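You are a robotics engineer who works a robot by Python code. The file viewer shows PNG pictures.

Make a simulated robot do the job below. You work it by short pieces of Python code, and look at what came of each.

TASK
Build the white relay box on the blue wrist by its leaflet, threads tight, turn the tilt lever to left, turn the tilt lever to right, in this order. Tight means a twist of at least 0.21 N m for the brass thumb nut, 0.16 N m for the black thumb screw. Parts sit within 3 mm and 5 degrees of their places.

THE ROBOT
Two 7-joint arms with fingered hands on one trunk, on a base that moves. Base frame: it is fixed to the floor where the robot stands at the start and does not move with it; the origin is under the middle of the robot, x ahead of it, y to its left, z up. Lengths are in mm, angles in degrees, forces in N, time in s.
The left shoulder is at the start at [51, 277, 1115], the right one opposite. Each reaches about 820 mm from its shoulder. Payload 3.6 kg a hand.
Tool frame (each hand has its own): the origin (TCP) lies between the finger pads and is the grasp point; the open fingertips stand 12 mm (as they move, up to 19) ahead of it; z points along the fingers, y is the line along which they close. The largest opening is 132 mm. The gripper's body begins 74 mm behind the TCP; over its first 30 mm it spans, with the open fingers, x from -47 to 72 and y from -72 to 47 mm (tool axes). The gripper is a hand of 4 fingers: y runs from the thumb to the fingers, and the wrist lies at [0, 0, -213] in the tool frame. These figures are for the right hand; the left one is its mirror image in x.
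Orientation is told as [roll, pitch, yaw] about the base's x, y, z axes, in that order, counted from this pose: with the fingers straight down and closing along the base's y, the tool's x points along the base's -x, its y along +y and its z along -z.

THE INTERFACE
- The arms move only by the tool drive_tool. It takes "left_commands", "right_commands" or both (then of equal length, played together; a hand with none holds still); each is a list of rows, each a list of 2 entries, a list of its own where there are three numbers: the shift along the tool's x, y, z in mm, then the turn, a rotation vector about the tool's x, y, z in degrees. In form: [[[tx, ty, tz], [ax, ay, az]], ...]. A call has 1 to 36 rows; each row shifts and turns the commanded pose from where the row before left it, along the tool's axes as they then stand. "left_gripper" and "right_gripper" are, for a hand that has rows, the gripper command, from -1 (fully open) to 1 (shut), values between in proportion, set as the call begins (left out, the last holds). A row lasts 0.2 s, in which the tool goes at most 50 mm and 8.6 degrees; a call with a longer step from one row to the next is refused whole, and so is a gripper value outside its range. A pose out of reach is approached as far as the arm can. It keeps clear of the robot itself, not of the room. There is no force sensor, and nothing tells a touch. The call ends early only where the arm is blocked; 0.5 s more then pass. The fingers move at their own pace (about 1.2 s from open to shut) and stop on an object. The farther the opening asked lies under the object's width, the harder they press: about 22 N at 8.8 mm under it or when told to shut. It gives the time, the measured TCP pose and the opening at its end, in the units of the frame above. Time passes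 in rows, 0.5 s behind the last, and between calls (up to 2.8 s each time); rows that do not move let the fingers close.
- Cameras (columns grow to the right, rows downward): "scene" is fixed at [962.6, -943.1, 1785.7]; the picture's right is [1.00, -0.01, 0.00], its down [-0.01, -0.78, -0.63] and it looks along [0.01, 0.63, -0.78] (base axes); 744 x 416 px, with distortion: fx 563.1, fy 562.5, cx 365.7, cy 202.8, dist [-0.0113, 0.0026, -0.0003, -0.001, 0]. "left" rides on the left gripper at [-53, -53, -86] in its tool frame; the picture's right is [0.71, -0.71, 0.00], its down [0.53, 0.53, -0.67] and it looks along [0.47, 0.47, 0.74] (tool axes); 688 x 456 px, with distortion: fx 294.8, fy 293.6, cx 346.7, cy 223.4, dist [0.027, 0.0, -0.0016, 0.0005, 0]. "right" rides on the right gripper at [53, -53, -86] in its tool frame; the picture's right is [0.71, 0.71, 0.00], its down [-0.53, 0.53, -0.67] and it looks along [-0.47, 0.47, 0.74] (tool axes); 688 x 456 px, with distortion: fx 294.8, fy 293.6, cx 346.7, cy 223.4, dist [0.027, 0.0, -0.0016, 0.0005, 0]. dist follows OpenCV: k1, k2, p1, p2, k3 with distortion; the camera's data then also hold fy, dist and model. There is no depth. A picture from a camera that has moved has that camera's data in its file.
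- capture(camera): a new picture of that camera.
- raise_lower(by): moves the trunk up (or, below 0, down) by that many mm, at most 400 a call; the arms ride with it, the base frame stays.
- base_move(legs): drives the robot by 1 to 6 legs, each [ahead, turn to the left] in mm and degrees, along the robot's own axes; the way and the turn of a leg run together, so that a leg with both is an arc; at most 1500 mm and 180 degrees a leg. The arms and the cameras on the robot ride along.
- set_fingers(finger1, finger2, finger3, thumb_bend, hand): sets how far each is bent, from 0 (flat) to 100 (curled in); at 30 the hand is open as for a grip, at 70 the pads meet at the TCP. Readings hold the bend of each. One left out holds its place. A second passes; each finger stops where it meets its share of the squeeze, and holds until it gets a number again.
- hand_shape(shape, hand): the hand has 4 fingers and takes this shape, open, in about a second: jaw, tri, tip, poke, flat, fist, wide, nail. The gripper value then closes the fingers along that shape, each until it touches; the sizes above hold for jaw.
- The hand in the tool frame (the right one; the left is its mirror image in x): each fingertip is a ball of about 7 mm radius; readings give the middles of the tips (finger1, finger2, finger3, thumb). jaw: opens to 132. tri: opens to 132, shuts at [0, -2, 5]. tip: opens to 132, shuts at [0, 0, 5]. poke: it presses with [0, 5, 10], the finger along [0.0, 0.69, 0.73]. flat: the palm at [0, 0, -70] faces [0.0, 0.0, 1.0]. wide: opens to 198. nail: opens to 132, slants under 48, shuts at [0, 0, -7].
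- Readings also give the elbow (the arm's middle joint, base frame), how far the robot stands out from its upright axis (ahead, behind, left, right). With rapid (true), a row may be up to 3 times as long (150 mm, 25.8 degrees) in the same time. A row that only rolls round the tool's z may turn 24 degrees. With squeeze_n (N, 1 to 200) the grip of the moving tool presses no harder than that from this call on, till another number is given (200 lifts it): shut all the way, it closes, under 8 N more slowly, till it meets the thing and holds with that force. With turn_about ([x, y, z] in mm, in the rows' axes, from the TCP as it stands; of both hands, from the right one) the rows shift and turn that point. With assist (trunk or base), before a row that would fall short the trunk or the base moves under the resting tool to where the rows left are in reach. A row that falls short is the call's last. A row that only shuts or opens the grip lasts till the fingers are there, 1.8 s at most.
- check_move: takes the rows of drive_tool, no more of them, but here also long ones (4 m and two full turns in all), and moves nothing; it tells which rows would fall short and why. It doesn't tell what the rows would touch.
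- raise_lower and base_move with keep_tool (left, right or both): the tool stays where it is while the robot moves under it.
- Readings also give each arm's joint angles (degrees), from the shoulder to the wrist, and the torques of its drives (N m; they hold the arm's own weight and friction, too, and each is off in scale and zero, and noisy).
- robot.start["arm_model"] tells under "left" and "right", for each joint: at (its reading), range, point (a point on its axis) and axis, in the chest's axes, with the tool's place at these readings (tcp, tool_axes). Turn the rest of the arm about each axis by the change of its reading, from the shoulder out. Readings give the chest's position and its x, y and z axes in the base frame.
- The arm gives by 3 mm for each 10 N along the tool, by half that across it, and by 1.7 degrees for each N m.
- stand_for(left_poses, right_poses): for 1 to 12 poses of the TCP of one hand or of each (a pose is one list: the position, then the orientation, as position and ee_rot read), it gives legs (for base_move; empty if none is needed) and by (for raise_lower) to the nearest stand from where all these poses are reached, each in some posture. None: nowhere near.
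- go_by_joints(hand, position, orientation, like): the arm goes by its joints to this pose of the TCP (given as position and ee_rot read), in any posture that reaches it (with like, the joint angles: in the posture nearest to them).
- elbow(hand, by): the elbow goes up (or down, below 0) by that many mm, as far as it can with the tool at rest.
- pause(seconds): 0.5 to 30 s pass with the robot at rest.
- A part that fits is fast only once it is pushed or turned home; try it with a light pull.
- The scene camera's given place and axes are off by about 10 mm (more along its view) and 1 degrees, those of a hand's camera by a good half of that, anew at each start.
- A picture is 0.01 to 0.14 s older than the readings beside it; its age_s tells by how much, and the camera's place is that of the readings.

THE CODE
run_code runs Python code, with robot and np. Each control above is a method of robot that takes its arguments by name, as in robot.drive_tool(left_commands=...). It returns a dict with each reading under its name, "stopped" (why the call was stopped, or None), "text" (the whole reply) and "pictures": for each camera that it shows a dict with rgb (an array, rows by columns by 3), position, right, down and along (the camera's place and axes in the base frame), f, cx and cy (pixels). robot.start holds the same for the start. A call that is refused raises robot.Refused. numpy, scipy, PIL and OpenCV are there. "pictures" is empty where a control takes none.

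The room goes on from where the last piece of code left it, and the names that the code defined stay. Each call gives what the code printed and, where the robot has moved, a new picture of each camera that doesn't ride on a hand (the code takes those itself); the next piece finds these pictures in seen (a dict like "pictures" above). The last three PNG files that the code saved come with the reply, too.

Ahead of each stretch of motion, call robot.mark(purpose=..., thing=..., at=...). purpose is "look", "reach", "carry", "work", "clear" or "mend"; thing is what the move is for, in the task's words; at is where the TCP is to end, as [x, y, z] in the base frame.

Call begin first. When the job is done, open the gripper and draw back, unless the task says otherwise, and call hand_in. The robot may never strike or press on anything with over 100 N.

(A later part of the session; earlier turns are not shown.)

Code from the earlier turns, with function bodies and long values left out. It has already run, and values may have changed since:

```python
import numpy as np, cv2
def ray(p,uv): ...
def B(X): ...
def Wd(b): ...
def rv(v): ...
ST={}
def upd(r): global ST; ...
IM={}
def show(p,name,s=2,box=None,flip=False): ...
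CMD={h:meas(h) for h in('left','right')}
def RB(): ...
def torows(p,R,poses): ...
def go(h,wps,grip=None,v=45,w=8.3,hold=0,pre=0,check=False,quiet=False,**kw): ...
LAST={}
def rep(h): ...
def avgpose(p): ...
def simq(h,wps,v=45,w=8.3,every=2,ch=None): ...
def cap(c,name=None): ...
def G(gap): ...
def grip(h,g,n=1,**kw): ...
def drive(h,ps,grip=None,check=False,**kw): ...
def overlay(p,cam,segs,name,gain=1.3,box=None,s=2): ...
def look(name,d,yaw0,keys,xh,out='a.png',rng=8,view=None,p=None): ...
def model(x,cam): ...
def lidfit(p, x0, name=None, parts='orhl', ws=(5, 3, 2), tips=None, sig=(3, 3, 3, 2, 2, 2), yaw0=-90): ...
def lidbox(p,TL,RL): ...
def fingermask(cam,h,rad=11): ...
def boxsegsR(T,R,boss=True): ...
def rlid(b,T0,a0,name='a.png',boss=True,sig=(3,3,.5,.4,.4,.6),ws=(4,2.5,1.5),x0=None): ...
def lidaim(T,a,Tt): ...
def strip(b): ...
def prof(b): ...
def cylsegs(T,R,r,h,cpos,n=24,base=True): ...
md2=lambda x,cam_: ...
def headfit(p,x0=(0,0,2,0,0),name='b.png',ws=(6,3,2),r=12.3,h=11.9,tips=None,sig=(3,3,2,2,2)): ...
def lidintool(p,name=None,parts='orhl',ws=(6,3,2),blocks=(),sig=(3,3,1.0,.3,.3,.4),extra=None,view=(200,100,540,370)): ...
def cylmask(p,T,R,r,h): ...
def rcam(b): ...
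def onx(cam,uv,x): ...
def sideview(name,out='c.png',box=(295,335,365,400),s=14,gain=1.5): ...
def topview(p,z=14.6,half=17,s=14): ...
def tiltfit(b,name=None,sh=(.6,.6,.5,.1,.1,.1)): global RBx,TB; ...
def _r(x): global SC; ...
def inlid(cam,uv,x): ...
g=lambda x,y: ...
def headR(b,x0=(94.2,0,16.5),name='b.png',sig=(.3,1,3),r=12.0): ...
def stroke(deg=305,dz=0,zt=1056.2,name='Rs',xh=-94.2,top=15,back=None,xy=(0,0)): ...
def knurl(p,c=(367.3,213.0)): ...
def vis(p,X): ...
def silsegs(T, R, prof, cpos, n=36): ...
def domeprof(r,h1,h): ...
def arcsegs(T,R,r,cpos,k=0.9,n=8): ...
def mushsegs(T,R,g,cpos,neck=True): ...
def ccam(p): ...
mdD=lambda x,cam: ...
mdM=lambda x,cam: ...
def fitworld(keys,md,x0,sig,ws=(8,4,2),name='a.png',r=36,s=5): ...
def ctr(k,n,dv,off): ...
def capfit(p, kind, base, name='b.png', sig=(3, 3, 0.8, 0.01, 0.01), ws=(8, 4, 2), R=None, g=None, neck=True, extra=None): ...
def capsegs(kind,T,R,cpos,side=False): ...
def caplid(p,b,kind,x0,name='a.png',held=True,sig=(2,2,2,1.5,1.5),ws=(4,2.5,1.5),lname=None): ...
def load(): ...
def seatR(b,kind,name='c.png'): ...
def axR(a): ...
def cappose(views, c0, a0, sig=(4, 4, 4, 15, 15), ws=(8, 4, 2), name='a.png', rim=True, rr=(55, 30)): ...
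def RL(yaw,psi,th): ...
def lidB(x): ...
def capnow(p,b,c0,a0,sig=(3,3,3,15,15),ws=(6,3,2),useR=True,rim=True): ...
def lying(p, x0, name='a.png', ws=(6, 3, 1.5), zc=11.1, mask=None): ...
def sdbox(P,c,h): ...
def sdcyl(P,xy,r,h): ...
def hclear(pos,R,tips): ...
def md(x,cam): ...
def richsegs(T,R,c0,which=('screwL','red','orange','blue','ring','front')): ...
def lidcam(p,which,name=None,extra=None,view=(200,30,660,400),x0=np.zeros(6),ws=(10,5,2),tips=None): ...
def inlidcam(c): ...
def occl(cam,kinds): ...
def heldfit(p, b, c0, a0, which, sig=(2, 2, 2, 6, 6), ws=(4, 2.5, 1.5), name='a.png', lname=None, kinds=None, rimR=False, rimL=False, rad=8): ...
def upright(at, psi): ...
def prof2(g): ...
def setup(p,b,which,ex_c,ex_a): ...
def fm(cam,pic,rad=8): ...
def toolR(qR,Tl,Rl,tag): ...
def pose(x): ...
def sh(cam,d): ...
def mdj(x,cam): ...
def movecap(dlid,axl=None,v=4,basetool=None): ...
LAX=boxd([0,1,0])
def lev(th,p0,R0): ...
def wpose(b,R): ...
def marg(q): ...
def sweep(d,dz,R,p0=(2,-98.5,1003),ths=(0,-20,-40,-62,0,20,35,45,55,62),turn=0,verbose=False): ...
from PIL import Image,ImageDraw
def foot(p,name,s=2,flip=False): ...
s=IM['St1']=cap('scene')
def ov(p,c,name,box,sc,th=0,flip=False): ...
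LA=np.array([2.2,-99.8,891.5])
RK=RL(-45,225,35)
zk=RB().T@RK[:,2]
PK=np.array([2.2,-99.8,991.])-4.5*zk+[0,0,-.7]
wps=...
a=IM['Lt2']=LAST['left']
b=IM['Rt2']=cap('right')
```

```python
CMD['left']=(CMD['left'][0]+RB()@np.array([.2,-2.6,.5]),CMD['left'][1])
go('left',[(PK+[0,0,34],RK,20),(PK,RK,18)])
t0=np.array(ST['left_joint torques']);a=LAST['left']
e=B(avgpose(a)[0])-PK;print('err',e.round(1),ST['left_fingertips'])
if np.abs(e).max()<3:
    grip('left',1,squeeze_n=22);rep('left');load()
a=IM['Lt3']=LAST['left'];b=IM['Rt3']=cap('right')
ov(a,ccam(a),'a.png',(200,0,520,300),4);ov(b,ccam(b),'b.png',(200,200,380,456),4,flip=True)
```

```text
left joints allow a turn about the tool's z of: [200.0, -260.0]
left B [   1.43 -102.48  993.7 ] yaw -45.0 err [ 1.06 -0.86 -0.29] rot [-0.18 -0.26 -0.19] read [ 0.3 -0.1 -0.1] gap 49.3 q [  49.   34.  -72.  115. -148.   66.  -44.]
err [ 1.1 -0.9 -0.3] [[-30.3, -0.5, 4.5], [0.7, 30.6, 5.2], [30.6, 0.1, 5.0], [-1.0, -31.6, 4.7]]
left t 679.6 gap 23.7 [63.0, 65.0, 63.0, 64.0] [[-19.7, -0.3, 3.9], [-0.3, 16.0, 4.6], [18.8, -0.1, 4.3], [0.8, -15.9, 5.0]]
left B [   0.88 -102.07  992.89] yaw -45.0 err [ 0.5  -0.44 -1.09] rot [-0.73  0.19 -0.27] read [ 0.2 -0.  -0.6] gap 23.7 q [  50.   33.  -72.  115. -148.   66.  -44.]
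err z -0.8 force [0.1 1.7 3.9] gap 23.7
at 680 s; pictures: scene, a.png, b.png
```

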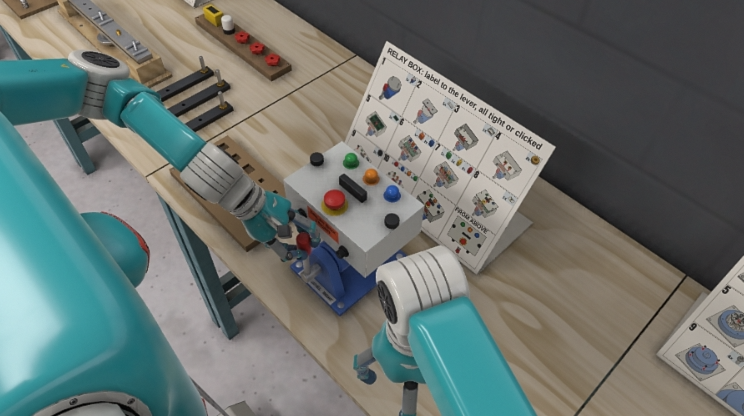

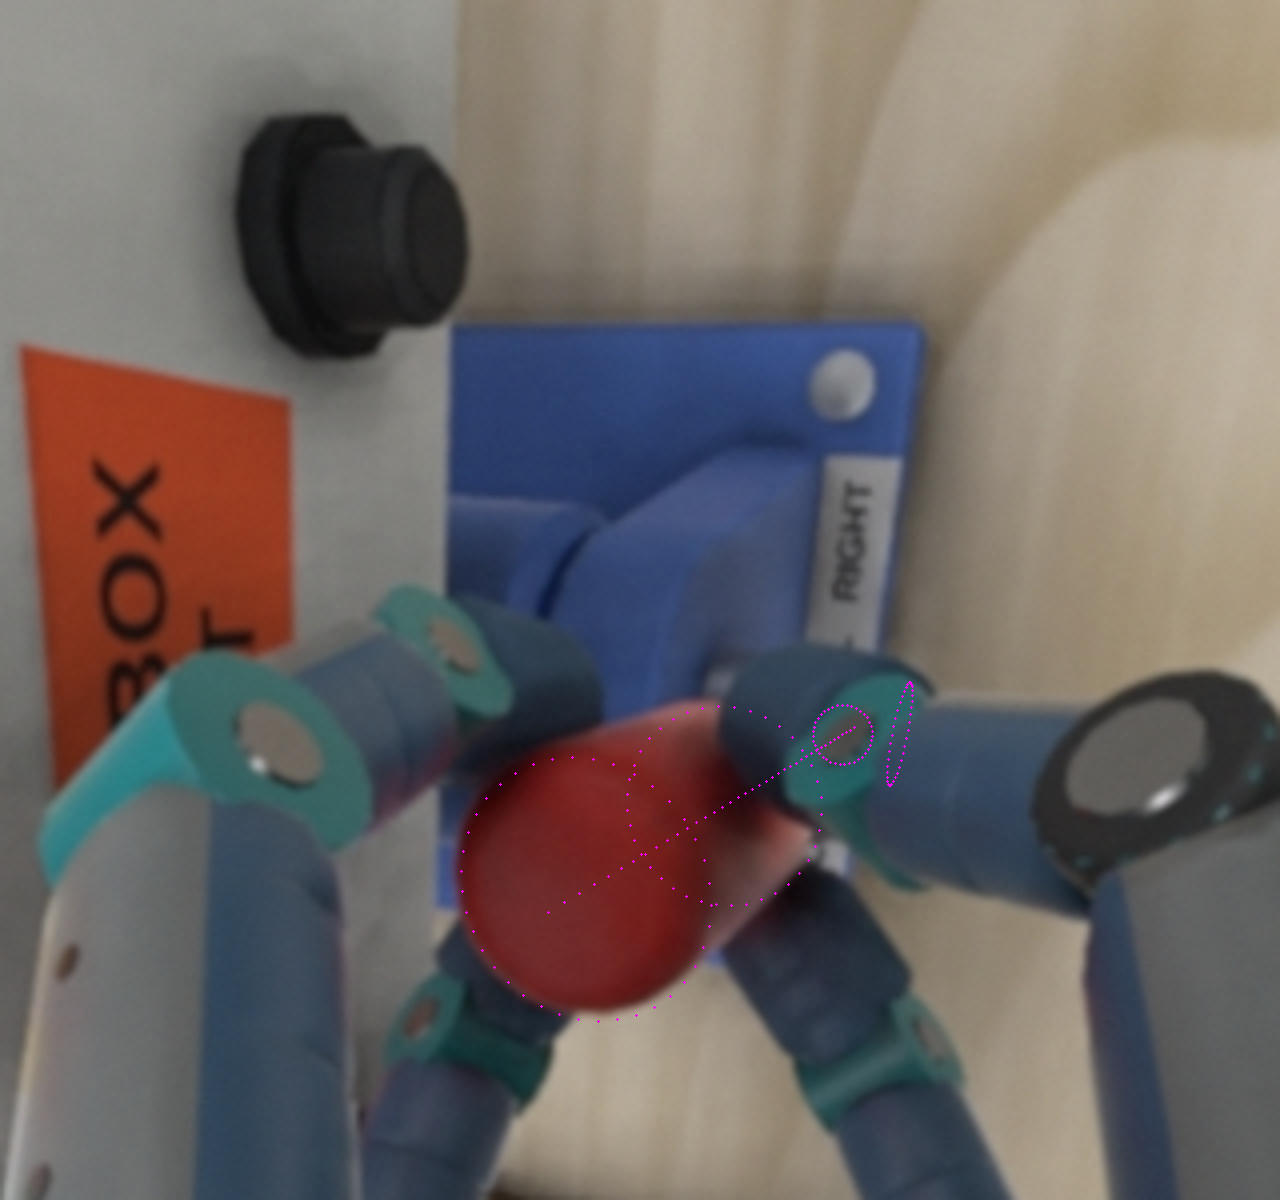

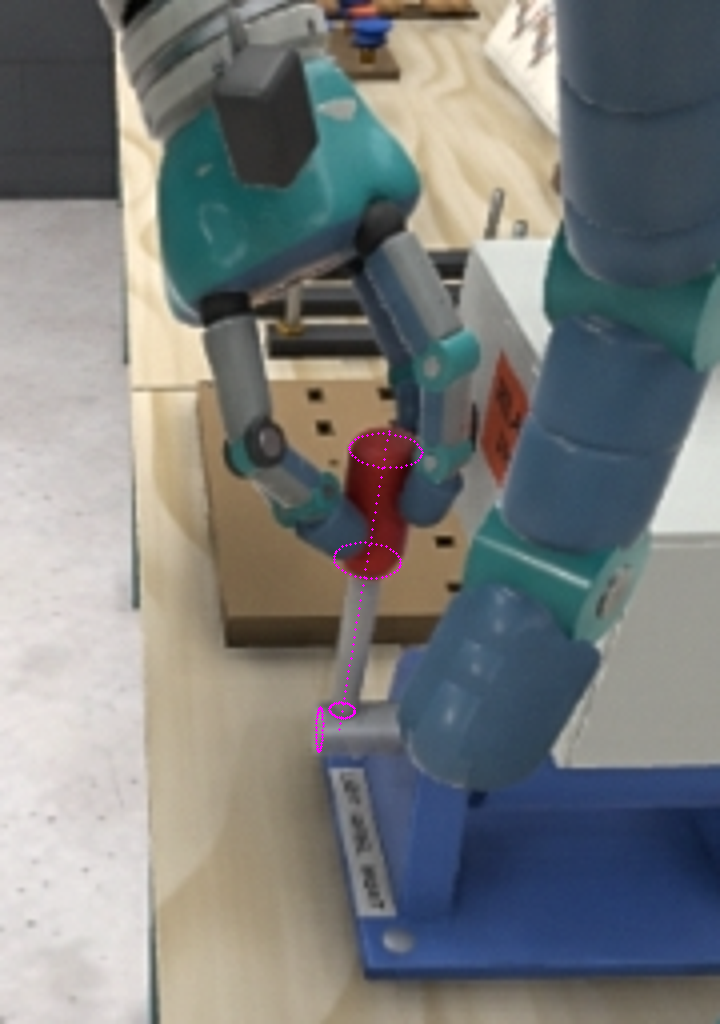

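```python
from scipy.optimize import minimize_scalar
def labedge(a):
    im=a['rgb'].astype(float);o=(im[...,0]-im[...,2])/(im.sum(2)+20)
    mk=(o>.28)&(im[...,1]>im[...,2]+4);mk[175:]=False;mk[:,330:]=False;mk[:,130 if False else 0:120]=False
    n,lb,st,_=cv2.connectedComponentsWithStats(mk.astype(np.uint8));k=1+np.argmax(st[1:,4]);m=lb==k
    ys,xs=np.nonzero(m);y0=ys.min();row=np.nonzero(m[y0+22])[0];x0,x1=row.min(),row.max();U=[]
    for x in range(x0+8,x1-8,3):
        c=np.nonzero(m[:,x])[0]
        if len(c):
            y=c.min();pr=o[max(y-6,0):y+4,x];lo,hi=pr[0],pr[-1];U.append((x,max(y-6,0)-.5+((hi-pr)/(hi-lo)).clip(0,1).sum()))
    return np.array(U)
def onwall(a,U):
    c=ccam(a);n=RB()@LAX;p0=Wd(LA)+n*43.8;X=[]
    for uv in U:
        o,d=ray(c,uv);X.append(B(o+d*((p0-o)@n)/(d@n))-LA)
    return np.array(X)
ux=np.cross(LAX,[0,0,1.]);X0=onwall(IM['Lt3'],labedge(IM['Lt3']));LU=np.median(X0@ux);print(LU,(X0@ux).round(1),X0[:,2].round())
print('check',np.median(onwall(IM['Lt2'],labedge(IM['Lt2']))@ux))
def levang(a,guess):
    X=onwall(a,labedge(a));f=lambda t:np.median(np.abs(X@(rv(np.radians(t)*LAX)@ux)-LU))
    r=minimize_scalar(f,bounds=(guess-25,guess+25),method='bounded');return r.x,r.fun
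TH=0.;LOG=[]
def turn(to,step=4):
    global TH
    n=max(1,int(np.ceil(abs(to-TH)/step)));ps=[]
    for t in np.linspace(TH,to,n+1)[1:]:
        b_,R_=lev(t,PK,RK);ps.append((Wd(b_),R_))
    r=upd(robot.drive_tool(left_commands=torows(*CMD['left'],ps)));CMD['left']=ps[-1];TH=to
    ex=[l for l in r['text'].split('\n') if not l.startswith(('left','right','time_s','trunk','robot x','stands','chest'))]
    if ex: print('\n'.join(ex))
    return look()
def look():
    a=LAST['left']=cap('left');p,R=avgpose(a);Rt=rv(np.radians(TH)*LAX);e=Rt.T@(B(p)-B(CMD['left'][0]))
    ang,res_=levang(a,TH);LOG.append((TH,ang,e,a,dict(ST)))
    print('cmd %.1f lever %.1f (fit %.1f) lag %.1f'%(TH,ang,res_,ang-TH),'err(tan,ax,rad)',e.round(1),'gap',ST['left_finger_gap'],'tips',np.array(ST['left_fingertips'])[[0,1,2,3],[0,1,0,1]],'tq',ST['left_joint torques'],'q',np.round(ST['left_joint angles']),'t',ST['time_s'])
    return ang,e
look()
```

```text
41.355406153192405 [41.4 41.4 41.3 41.3 41.4 41.4 41.4 41.4 41.4 41.4 41.4 41.3 41.3 41.4 41.3 41.4] [130. 129. 128. 127. 125. 124. 122. 121. 119. 118. 116. 115. 113. 111. 110. 108.]
check 41.37066686381742
cmd 0.0 lever -0.0 (fit 0.0) lag -0.0 err(tan,ax,rad) [ 0.5 -0.4 -1.1] gap 23.7 tips [-19.7  16.   18.8 -15.9] tq [10.86, 2.33, 9.61, 2.8, -0.57, -0.28, -0.12] q [  50.   33.  -72.  115. -148.   66.  -44.] t 679.6
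at 680 s; pictures: none, as the robot has not moved
```

```python
robot.mark(purpose='work',thing='tilt lever to left',at=Wd(lev(-40,PK,RK)[0]).round().tolist())
turn(-20,4)
a=LAST['left'];b=IM['Rt4']=cap('right');show(a['rgb']*1.2,'a.png',2);show(b['rgb']*1.2,'b.png',4,(130,200,400,456),flip=True)
```

```text
cmd -20.0 lever -18.7 (fit 0.0) lag 1.3 err(tan,ax,rad) [ 2.5 -0.4 -0.5] gap 23.0 tips [-20.4  14.6  18.8 -15.9] tq [9.07, 7.86, 9.86, 3.03, -0.6, -0.08, -0.11] q [  37.   45.  -68.  116. -150.   37.  -46.] t 681.1
at 681 s; pictures: scene, a.png, b.png
```

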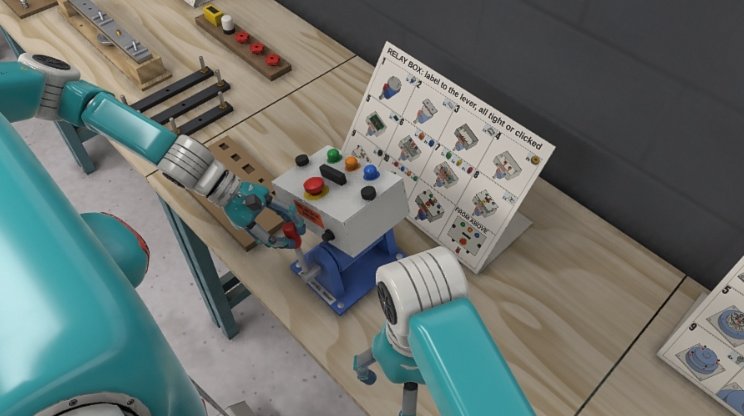

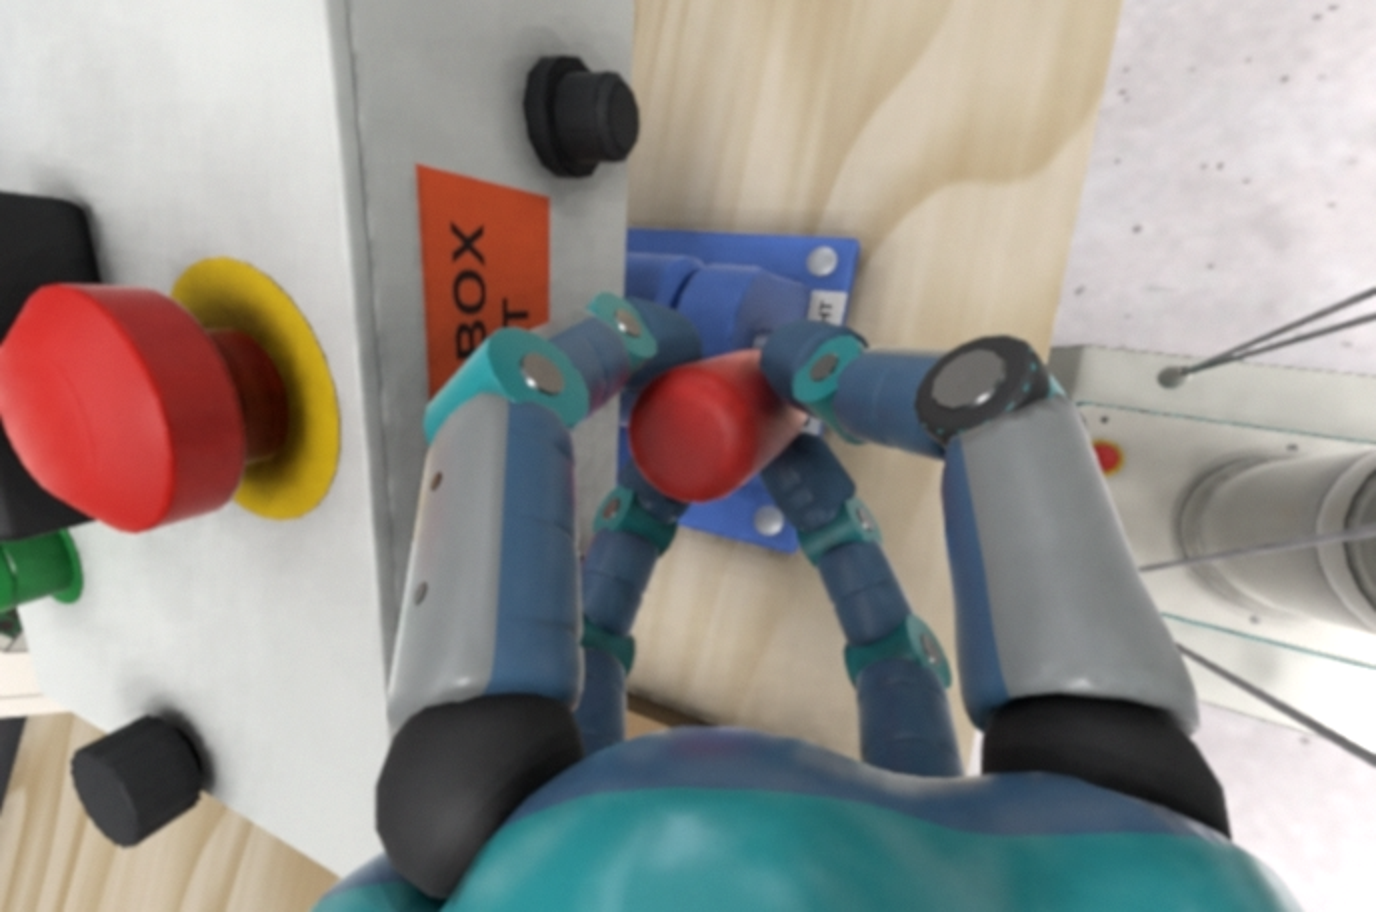

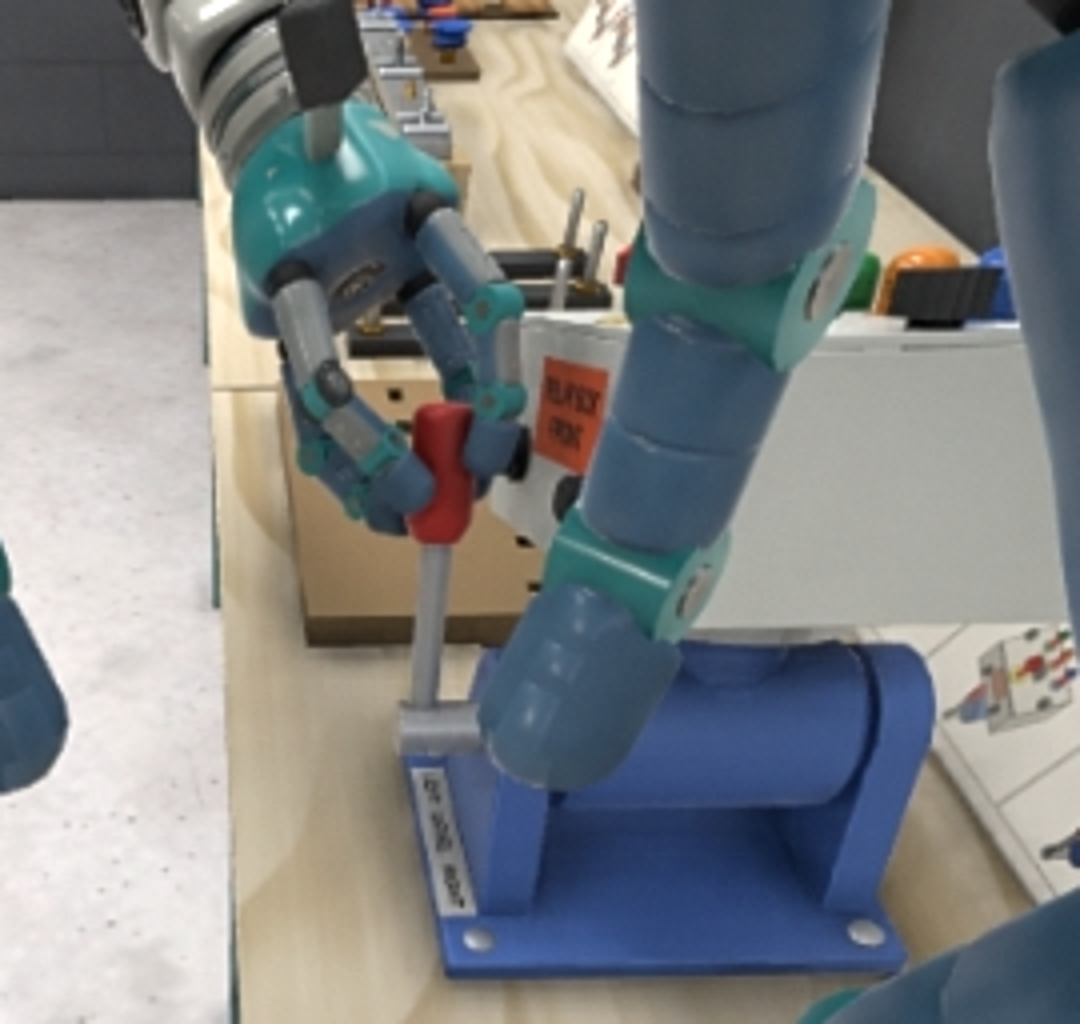

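```python
for to in (-27.5,-33,-38,-43,-48,-53,-58,-62):
    ang,e=turn(to,4)
    if ang-to>2.1 or ang-to<-0.3 or abs(e[1])>3 or abs(e[2])>3 or ST.get('stopped'):break
a=LAST['left'];b=IM['Rt5']=cap('right');show(a['rgb']*1.2,'a.png',2);show(b['rgb']*1.2,'b.png',4,(130,200,400,456),flip=True)
```

```text
cmd -27.5 lever -27.1 (fit 0.0) lag 0.4 err(tan,ax,rad) [ 1.4 -0.4 -0.8] gap 23.0 tips [-18.5  14.6  18.8 -15.9] tq [8.81, 6.98, 10.44, 2.26, -0.3, -0.3, -0.12] q [  32.   48.  -66.  114. -147.   25.  -49.] t 682.0
cmd -33.0 lever -34.4 (fit 0.0) lag -1.4 err(tan,ax,rad) [-0.9  0.  -0.5] gap 23.5 tips [-19.3  15.7  19.5 -15.9] tq [10.06, 5.82, 11.93, 3.77, -0.24, -1.11, -0.15] q [  29.   49.  -65.  111. -142.   16.  -55.] t 683.0
at 683 s; pictures: scene, a.png, b.png
```

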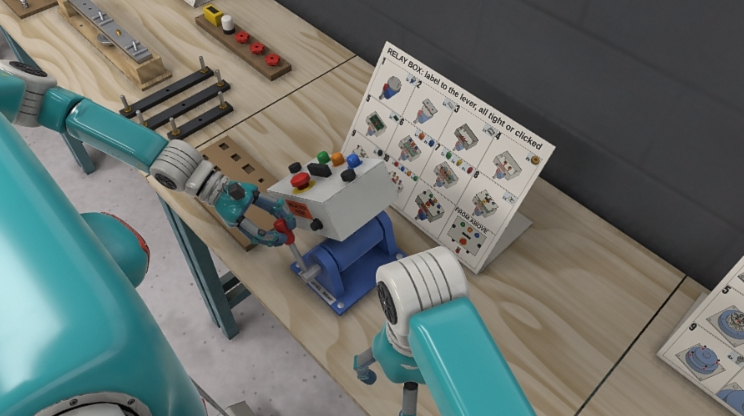

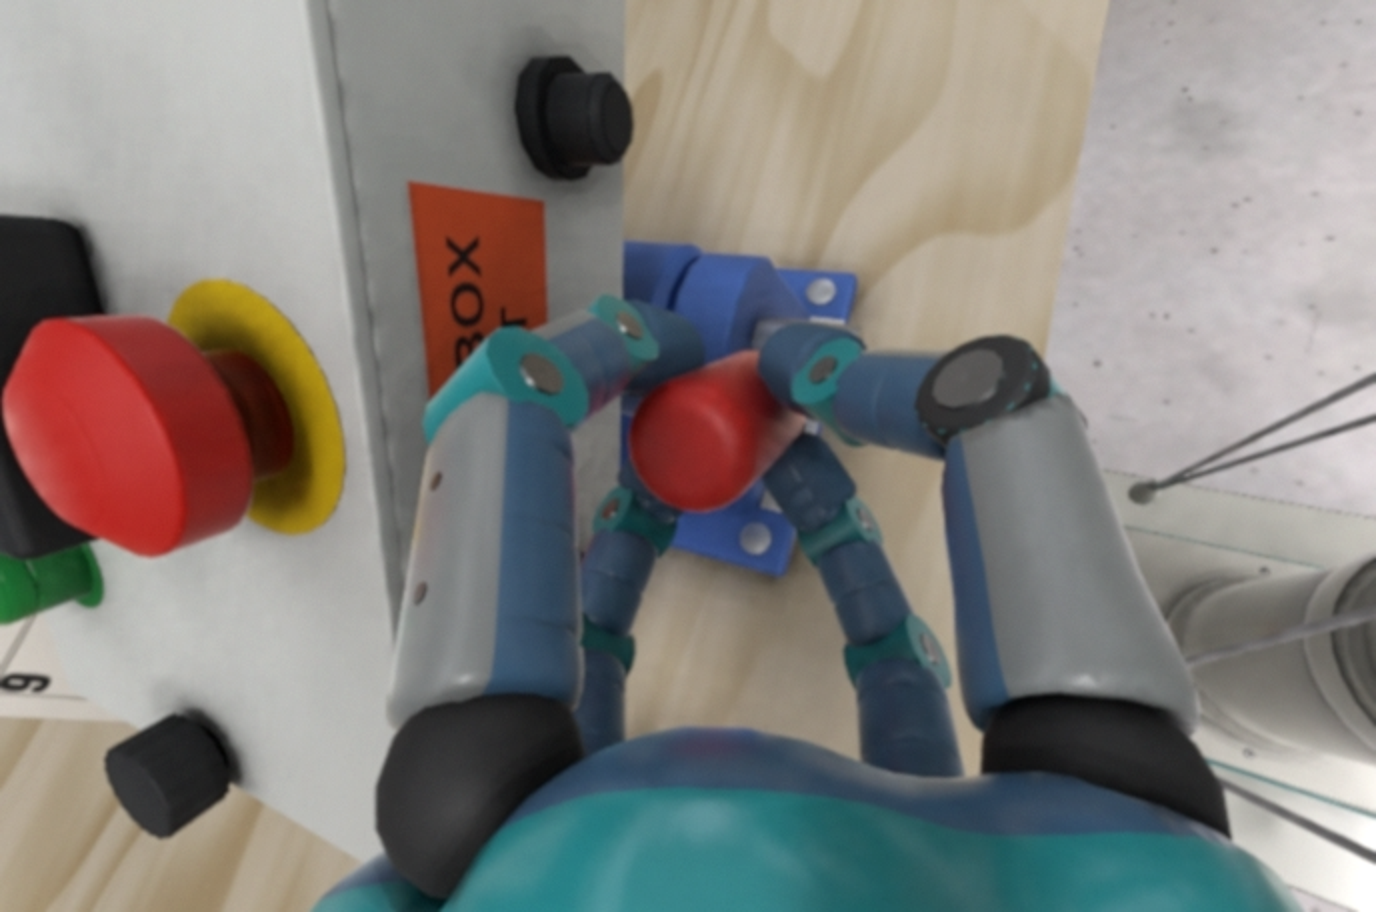

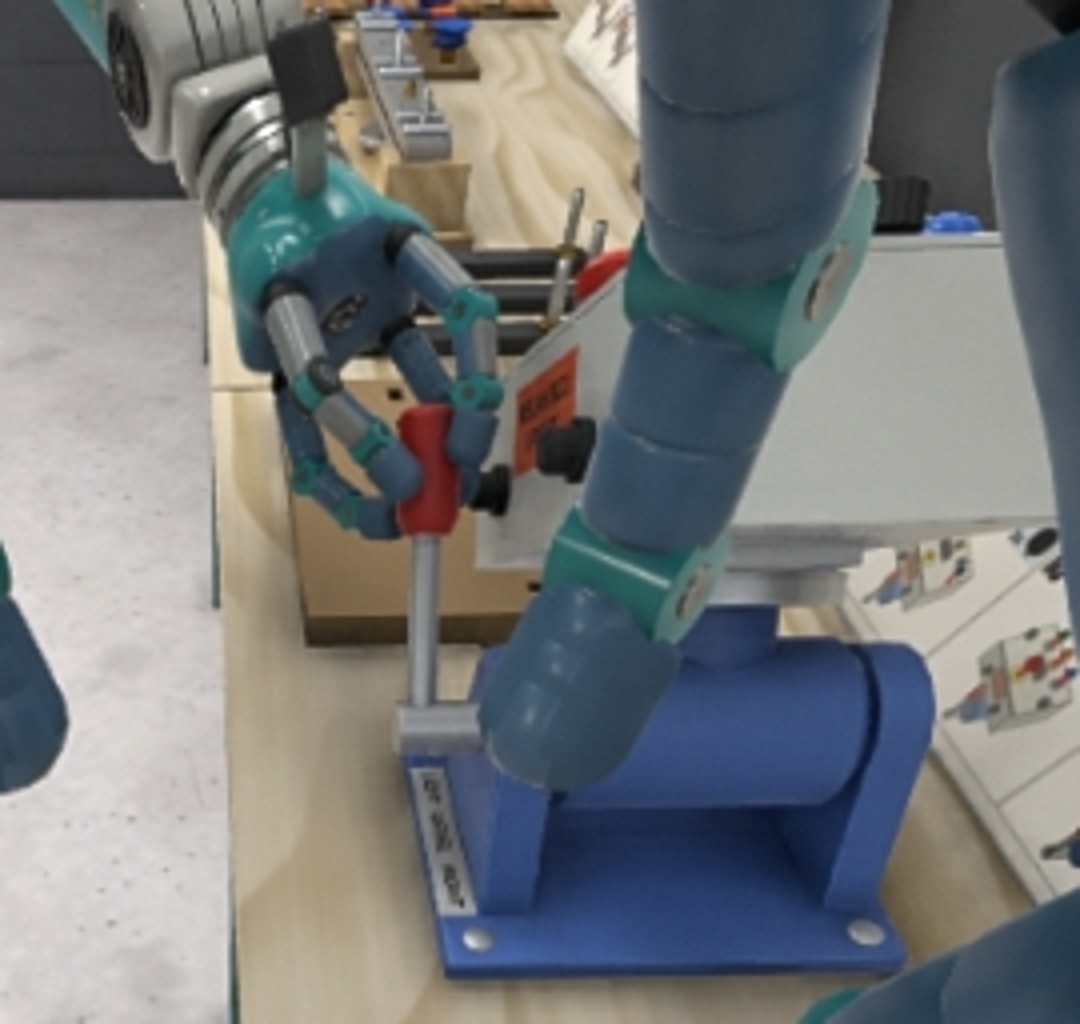

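```python
for to in (-40,-46,-51,-56,-61):
    ang,e=turn(to,4)
    if ang-to>0.8 or abs(e[1])>3 or abs(e[2])>3 or ST.get('stopped'):break
a=LAST['left'];b=IM['Rt6']=cap('right');show(a['rgb']*1.2,'a.png',2);show(b['rgb']*1.2,'b.png',4,(130,200,400,456),flip=True)
```

```text
cmd -40.0 lever -34.6 (fit 0.0) lag 5.4 err(tan,ax,rad) [ 8.7 -0.  -1.7] gap 22.9 tips [-20.7  14.4  19.2 -15.9] tq [6.53, 14.08, 8.86, -0.14, 0.21, 0.34, -0.09] q [  30.   50.  -70.  107. -139.    3.  -56.] t 683.9
at 684 s; pictures: scene, a.png, b.png
```

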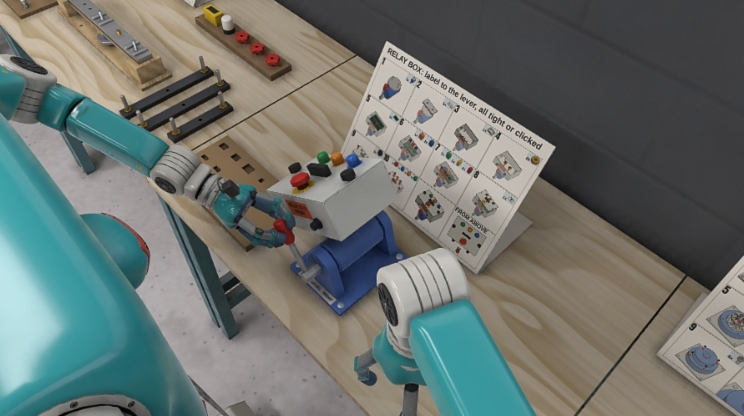

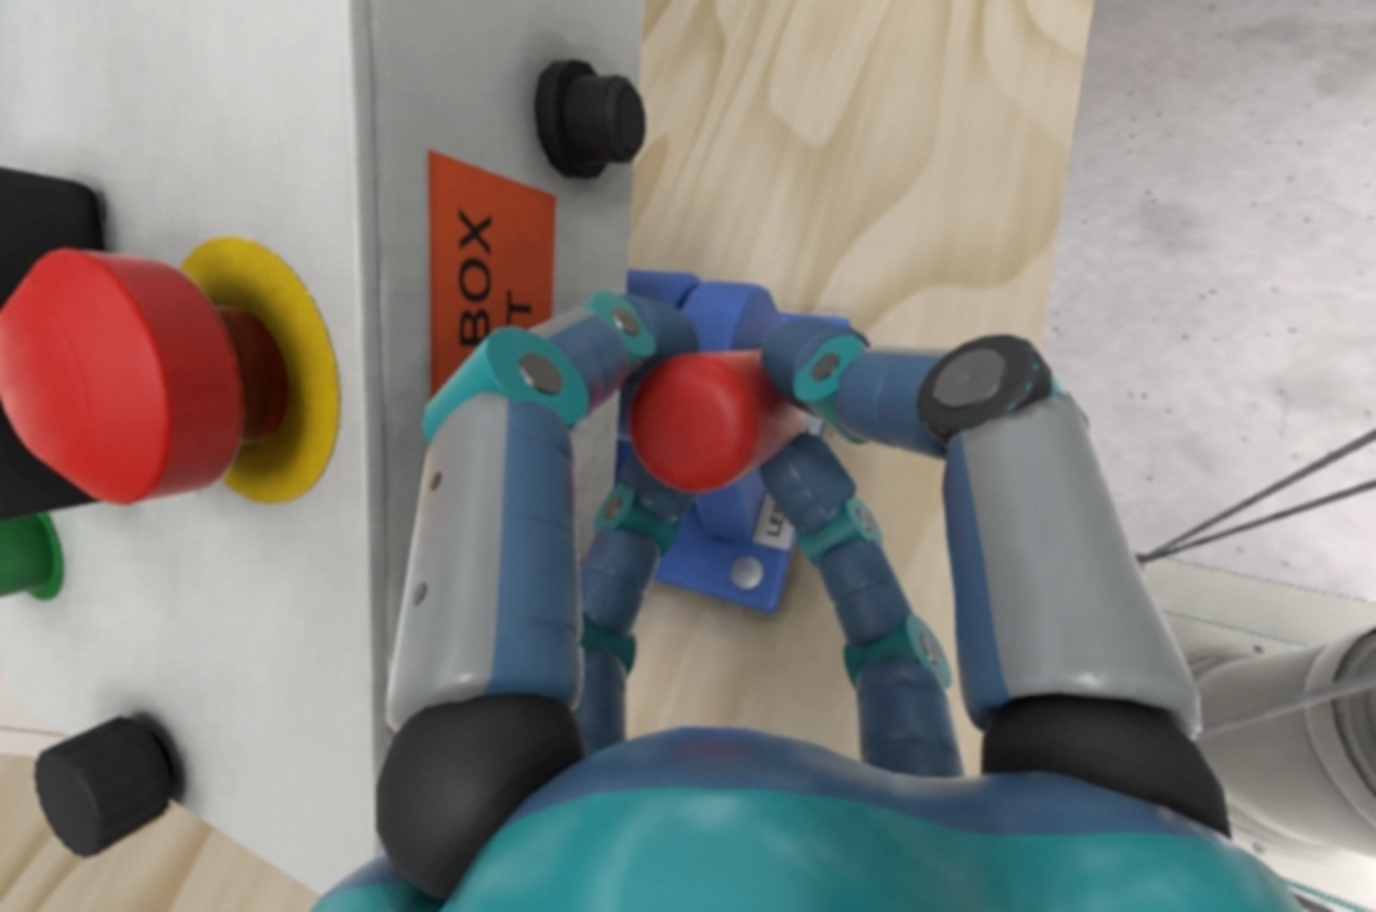

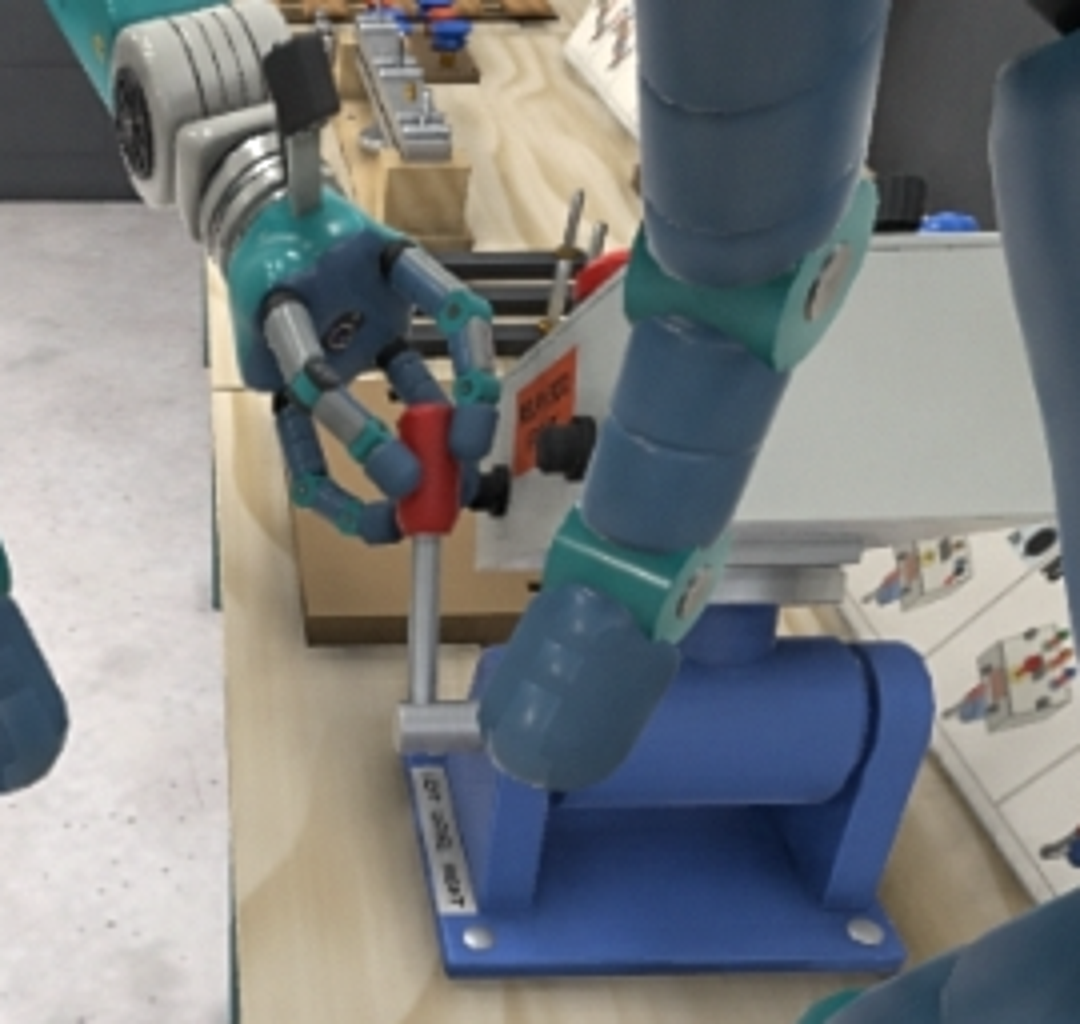

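```python
ps=[(Wd(lev(t,PK,RK)[0]),lev(t,PK,RK)[1]) for t in (-34.8,)*4]
drive('left',ps,grip=G(36));TH=-34.8;look()
s=IM['St2']=cap('scene');show(s,'c.png',6,(240,130,430,320))
a=LAST['left'];show(a['rgb']*1.2,'a.png',2)
```

```text
left joints allow a turn about the tool's z of: [140.0, -300.0]
left B [ -57.82 -103.38  975.12] yaw -13.8 err [-0.08  0.21  0.54] rot [-0.39 -0.3   0.05] read [0.8 1.3 0.4] gap 37.3 q [  28.   50.  -66.  110. -141.   12.  -57.]
   torque [7.12, 5.07, 6.75, 3.4, 0.14, -0.31, -0.13] t 685.9
cmd -34.8 lever -34.2 (fit 0.1) lag 0.6 err(tan,ax,rad) [0.2 0.2 0.5] gap 37.3 tips [-24.9  24.3  23.5 -25.2] tq [7.12, 5.07, 6.75, 3.4, 0.14, -0.31, -0.13] q [  28.   50.  -66.  110. -141.   12.  -57.] t 685.9
at 686 s; pictures: scene, c.png, a.png
```

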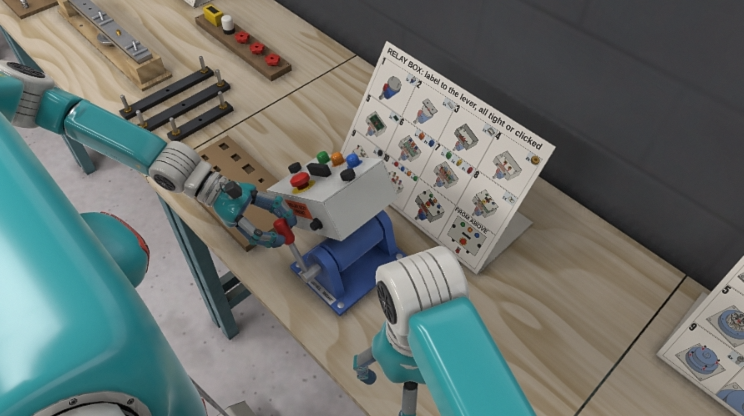

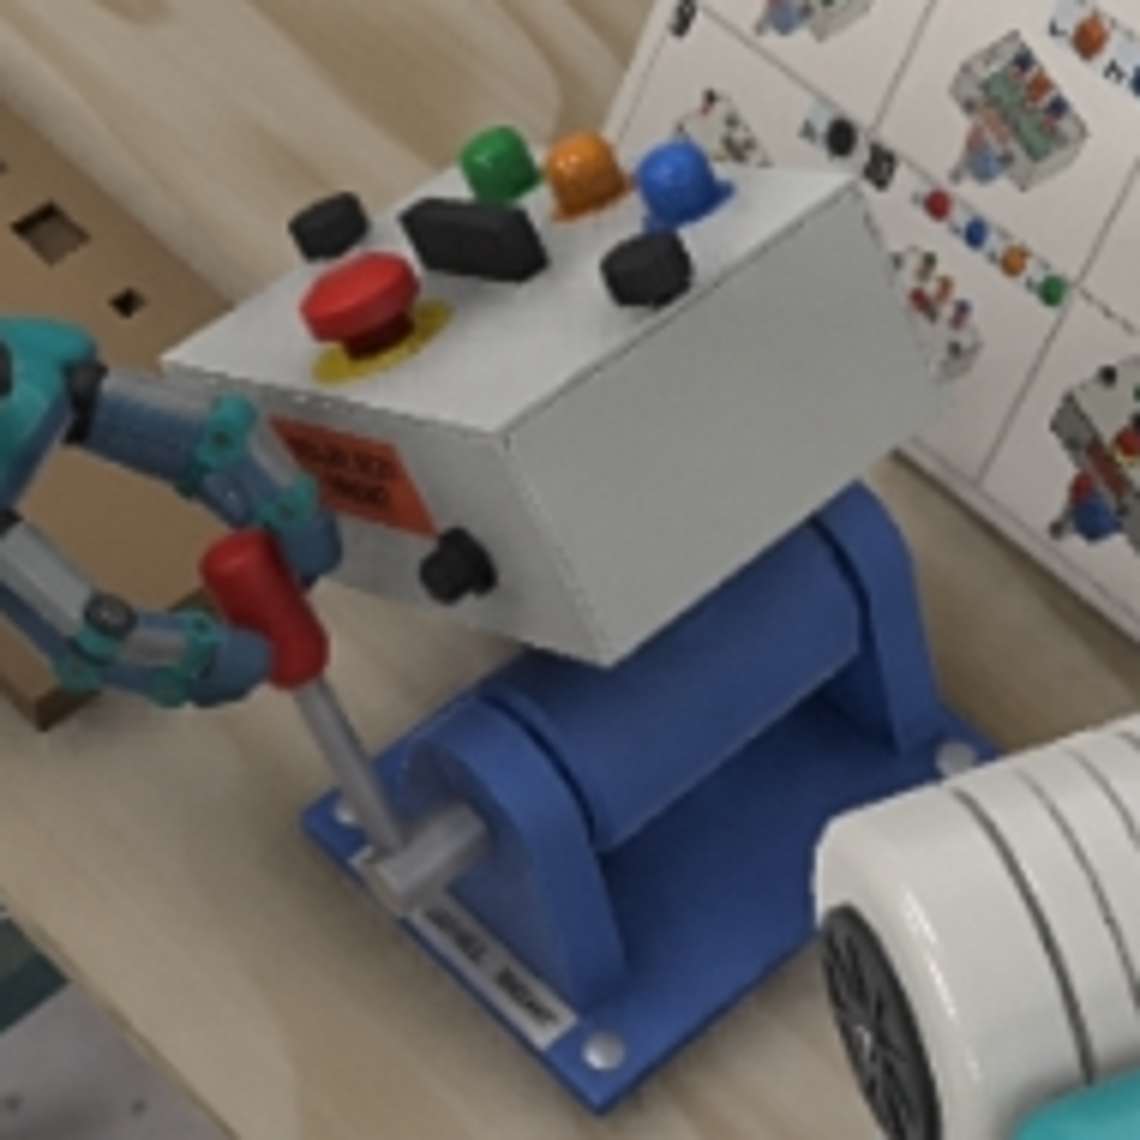

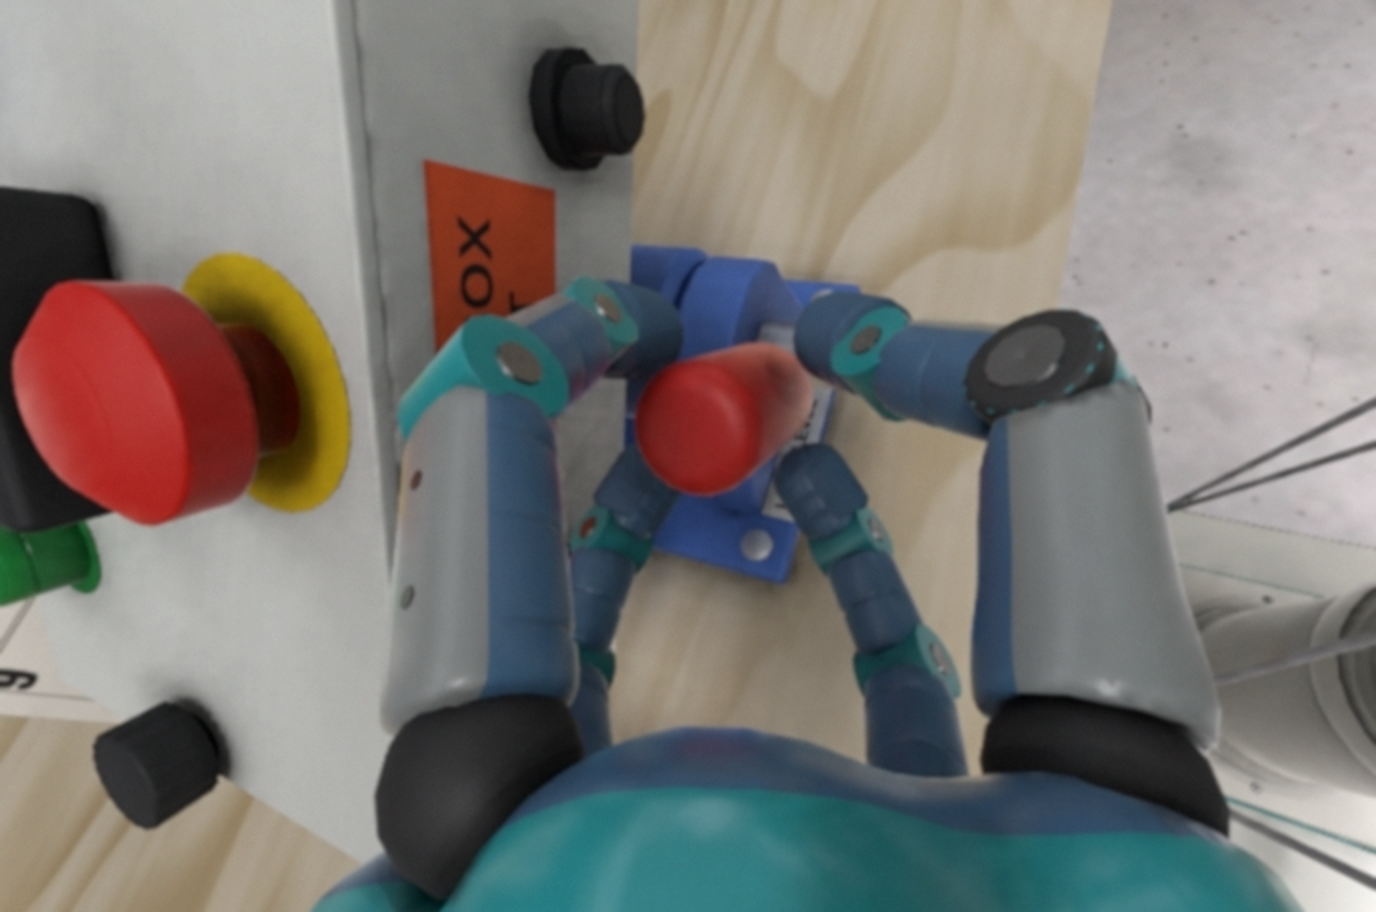

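```python
robot.mark(purpose='work',thing='tilt lever to right',at=Wd(lev(35,PK,RK)[0]).round().tolist())
ps=[(Wd(lev(t,PK,RK)[0]),lev(t,PK,RK)[1]) for t in np.linspace(-34.8,35.3,16)[1:]]
txt=robot.check_move(left_commands=torows(*CMD['left'],ps))['text'];print(txt)
if 'every row is in reach' in txt:
    grip('left',1,squeeze_n=22)
    turn(35.3,4.7)
a=LAST['left'];b=IM['Rt7']=cap('right');show(a['rgb']*1.2,'a.png',2);show(b['rgb']*1.2,'b.png',2,flip=True)
```

```text
every row is in reach
left fingertips at the last pose, as now bent (base frame): [[933.0, -452.0, 976.0], [912.0, -424.0, 982.0], [885.0, -442.0, 969.0], [905.0, -470.0, 963.0]]
left t 687.0 gap 26.1 [61.0, 65.0, 61.0, 62.0] [[-22.1, 0.2, 4.1], [0.1, 15.1, 5.8], [21.9, -0.4, 5.1], [-0.5, -21.4, 5.7]]
cmd 35.3 lever 31.4 (fit 0.1) lag -3.9 err(tan,ax,rad) [-3.2  0.4  0.5] gap 26.2 tips [-15.6  16.1  22.  -14.7] tq [10.88, -1.28, 8.38, 2.48, -0.63, -0.9, 0.1] q [  65.    4.  -79.   85. -139.   97.  -50.] t 690.5
at 690 s; pictures: scene, a.png, b.png
```

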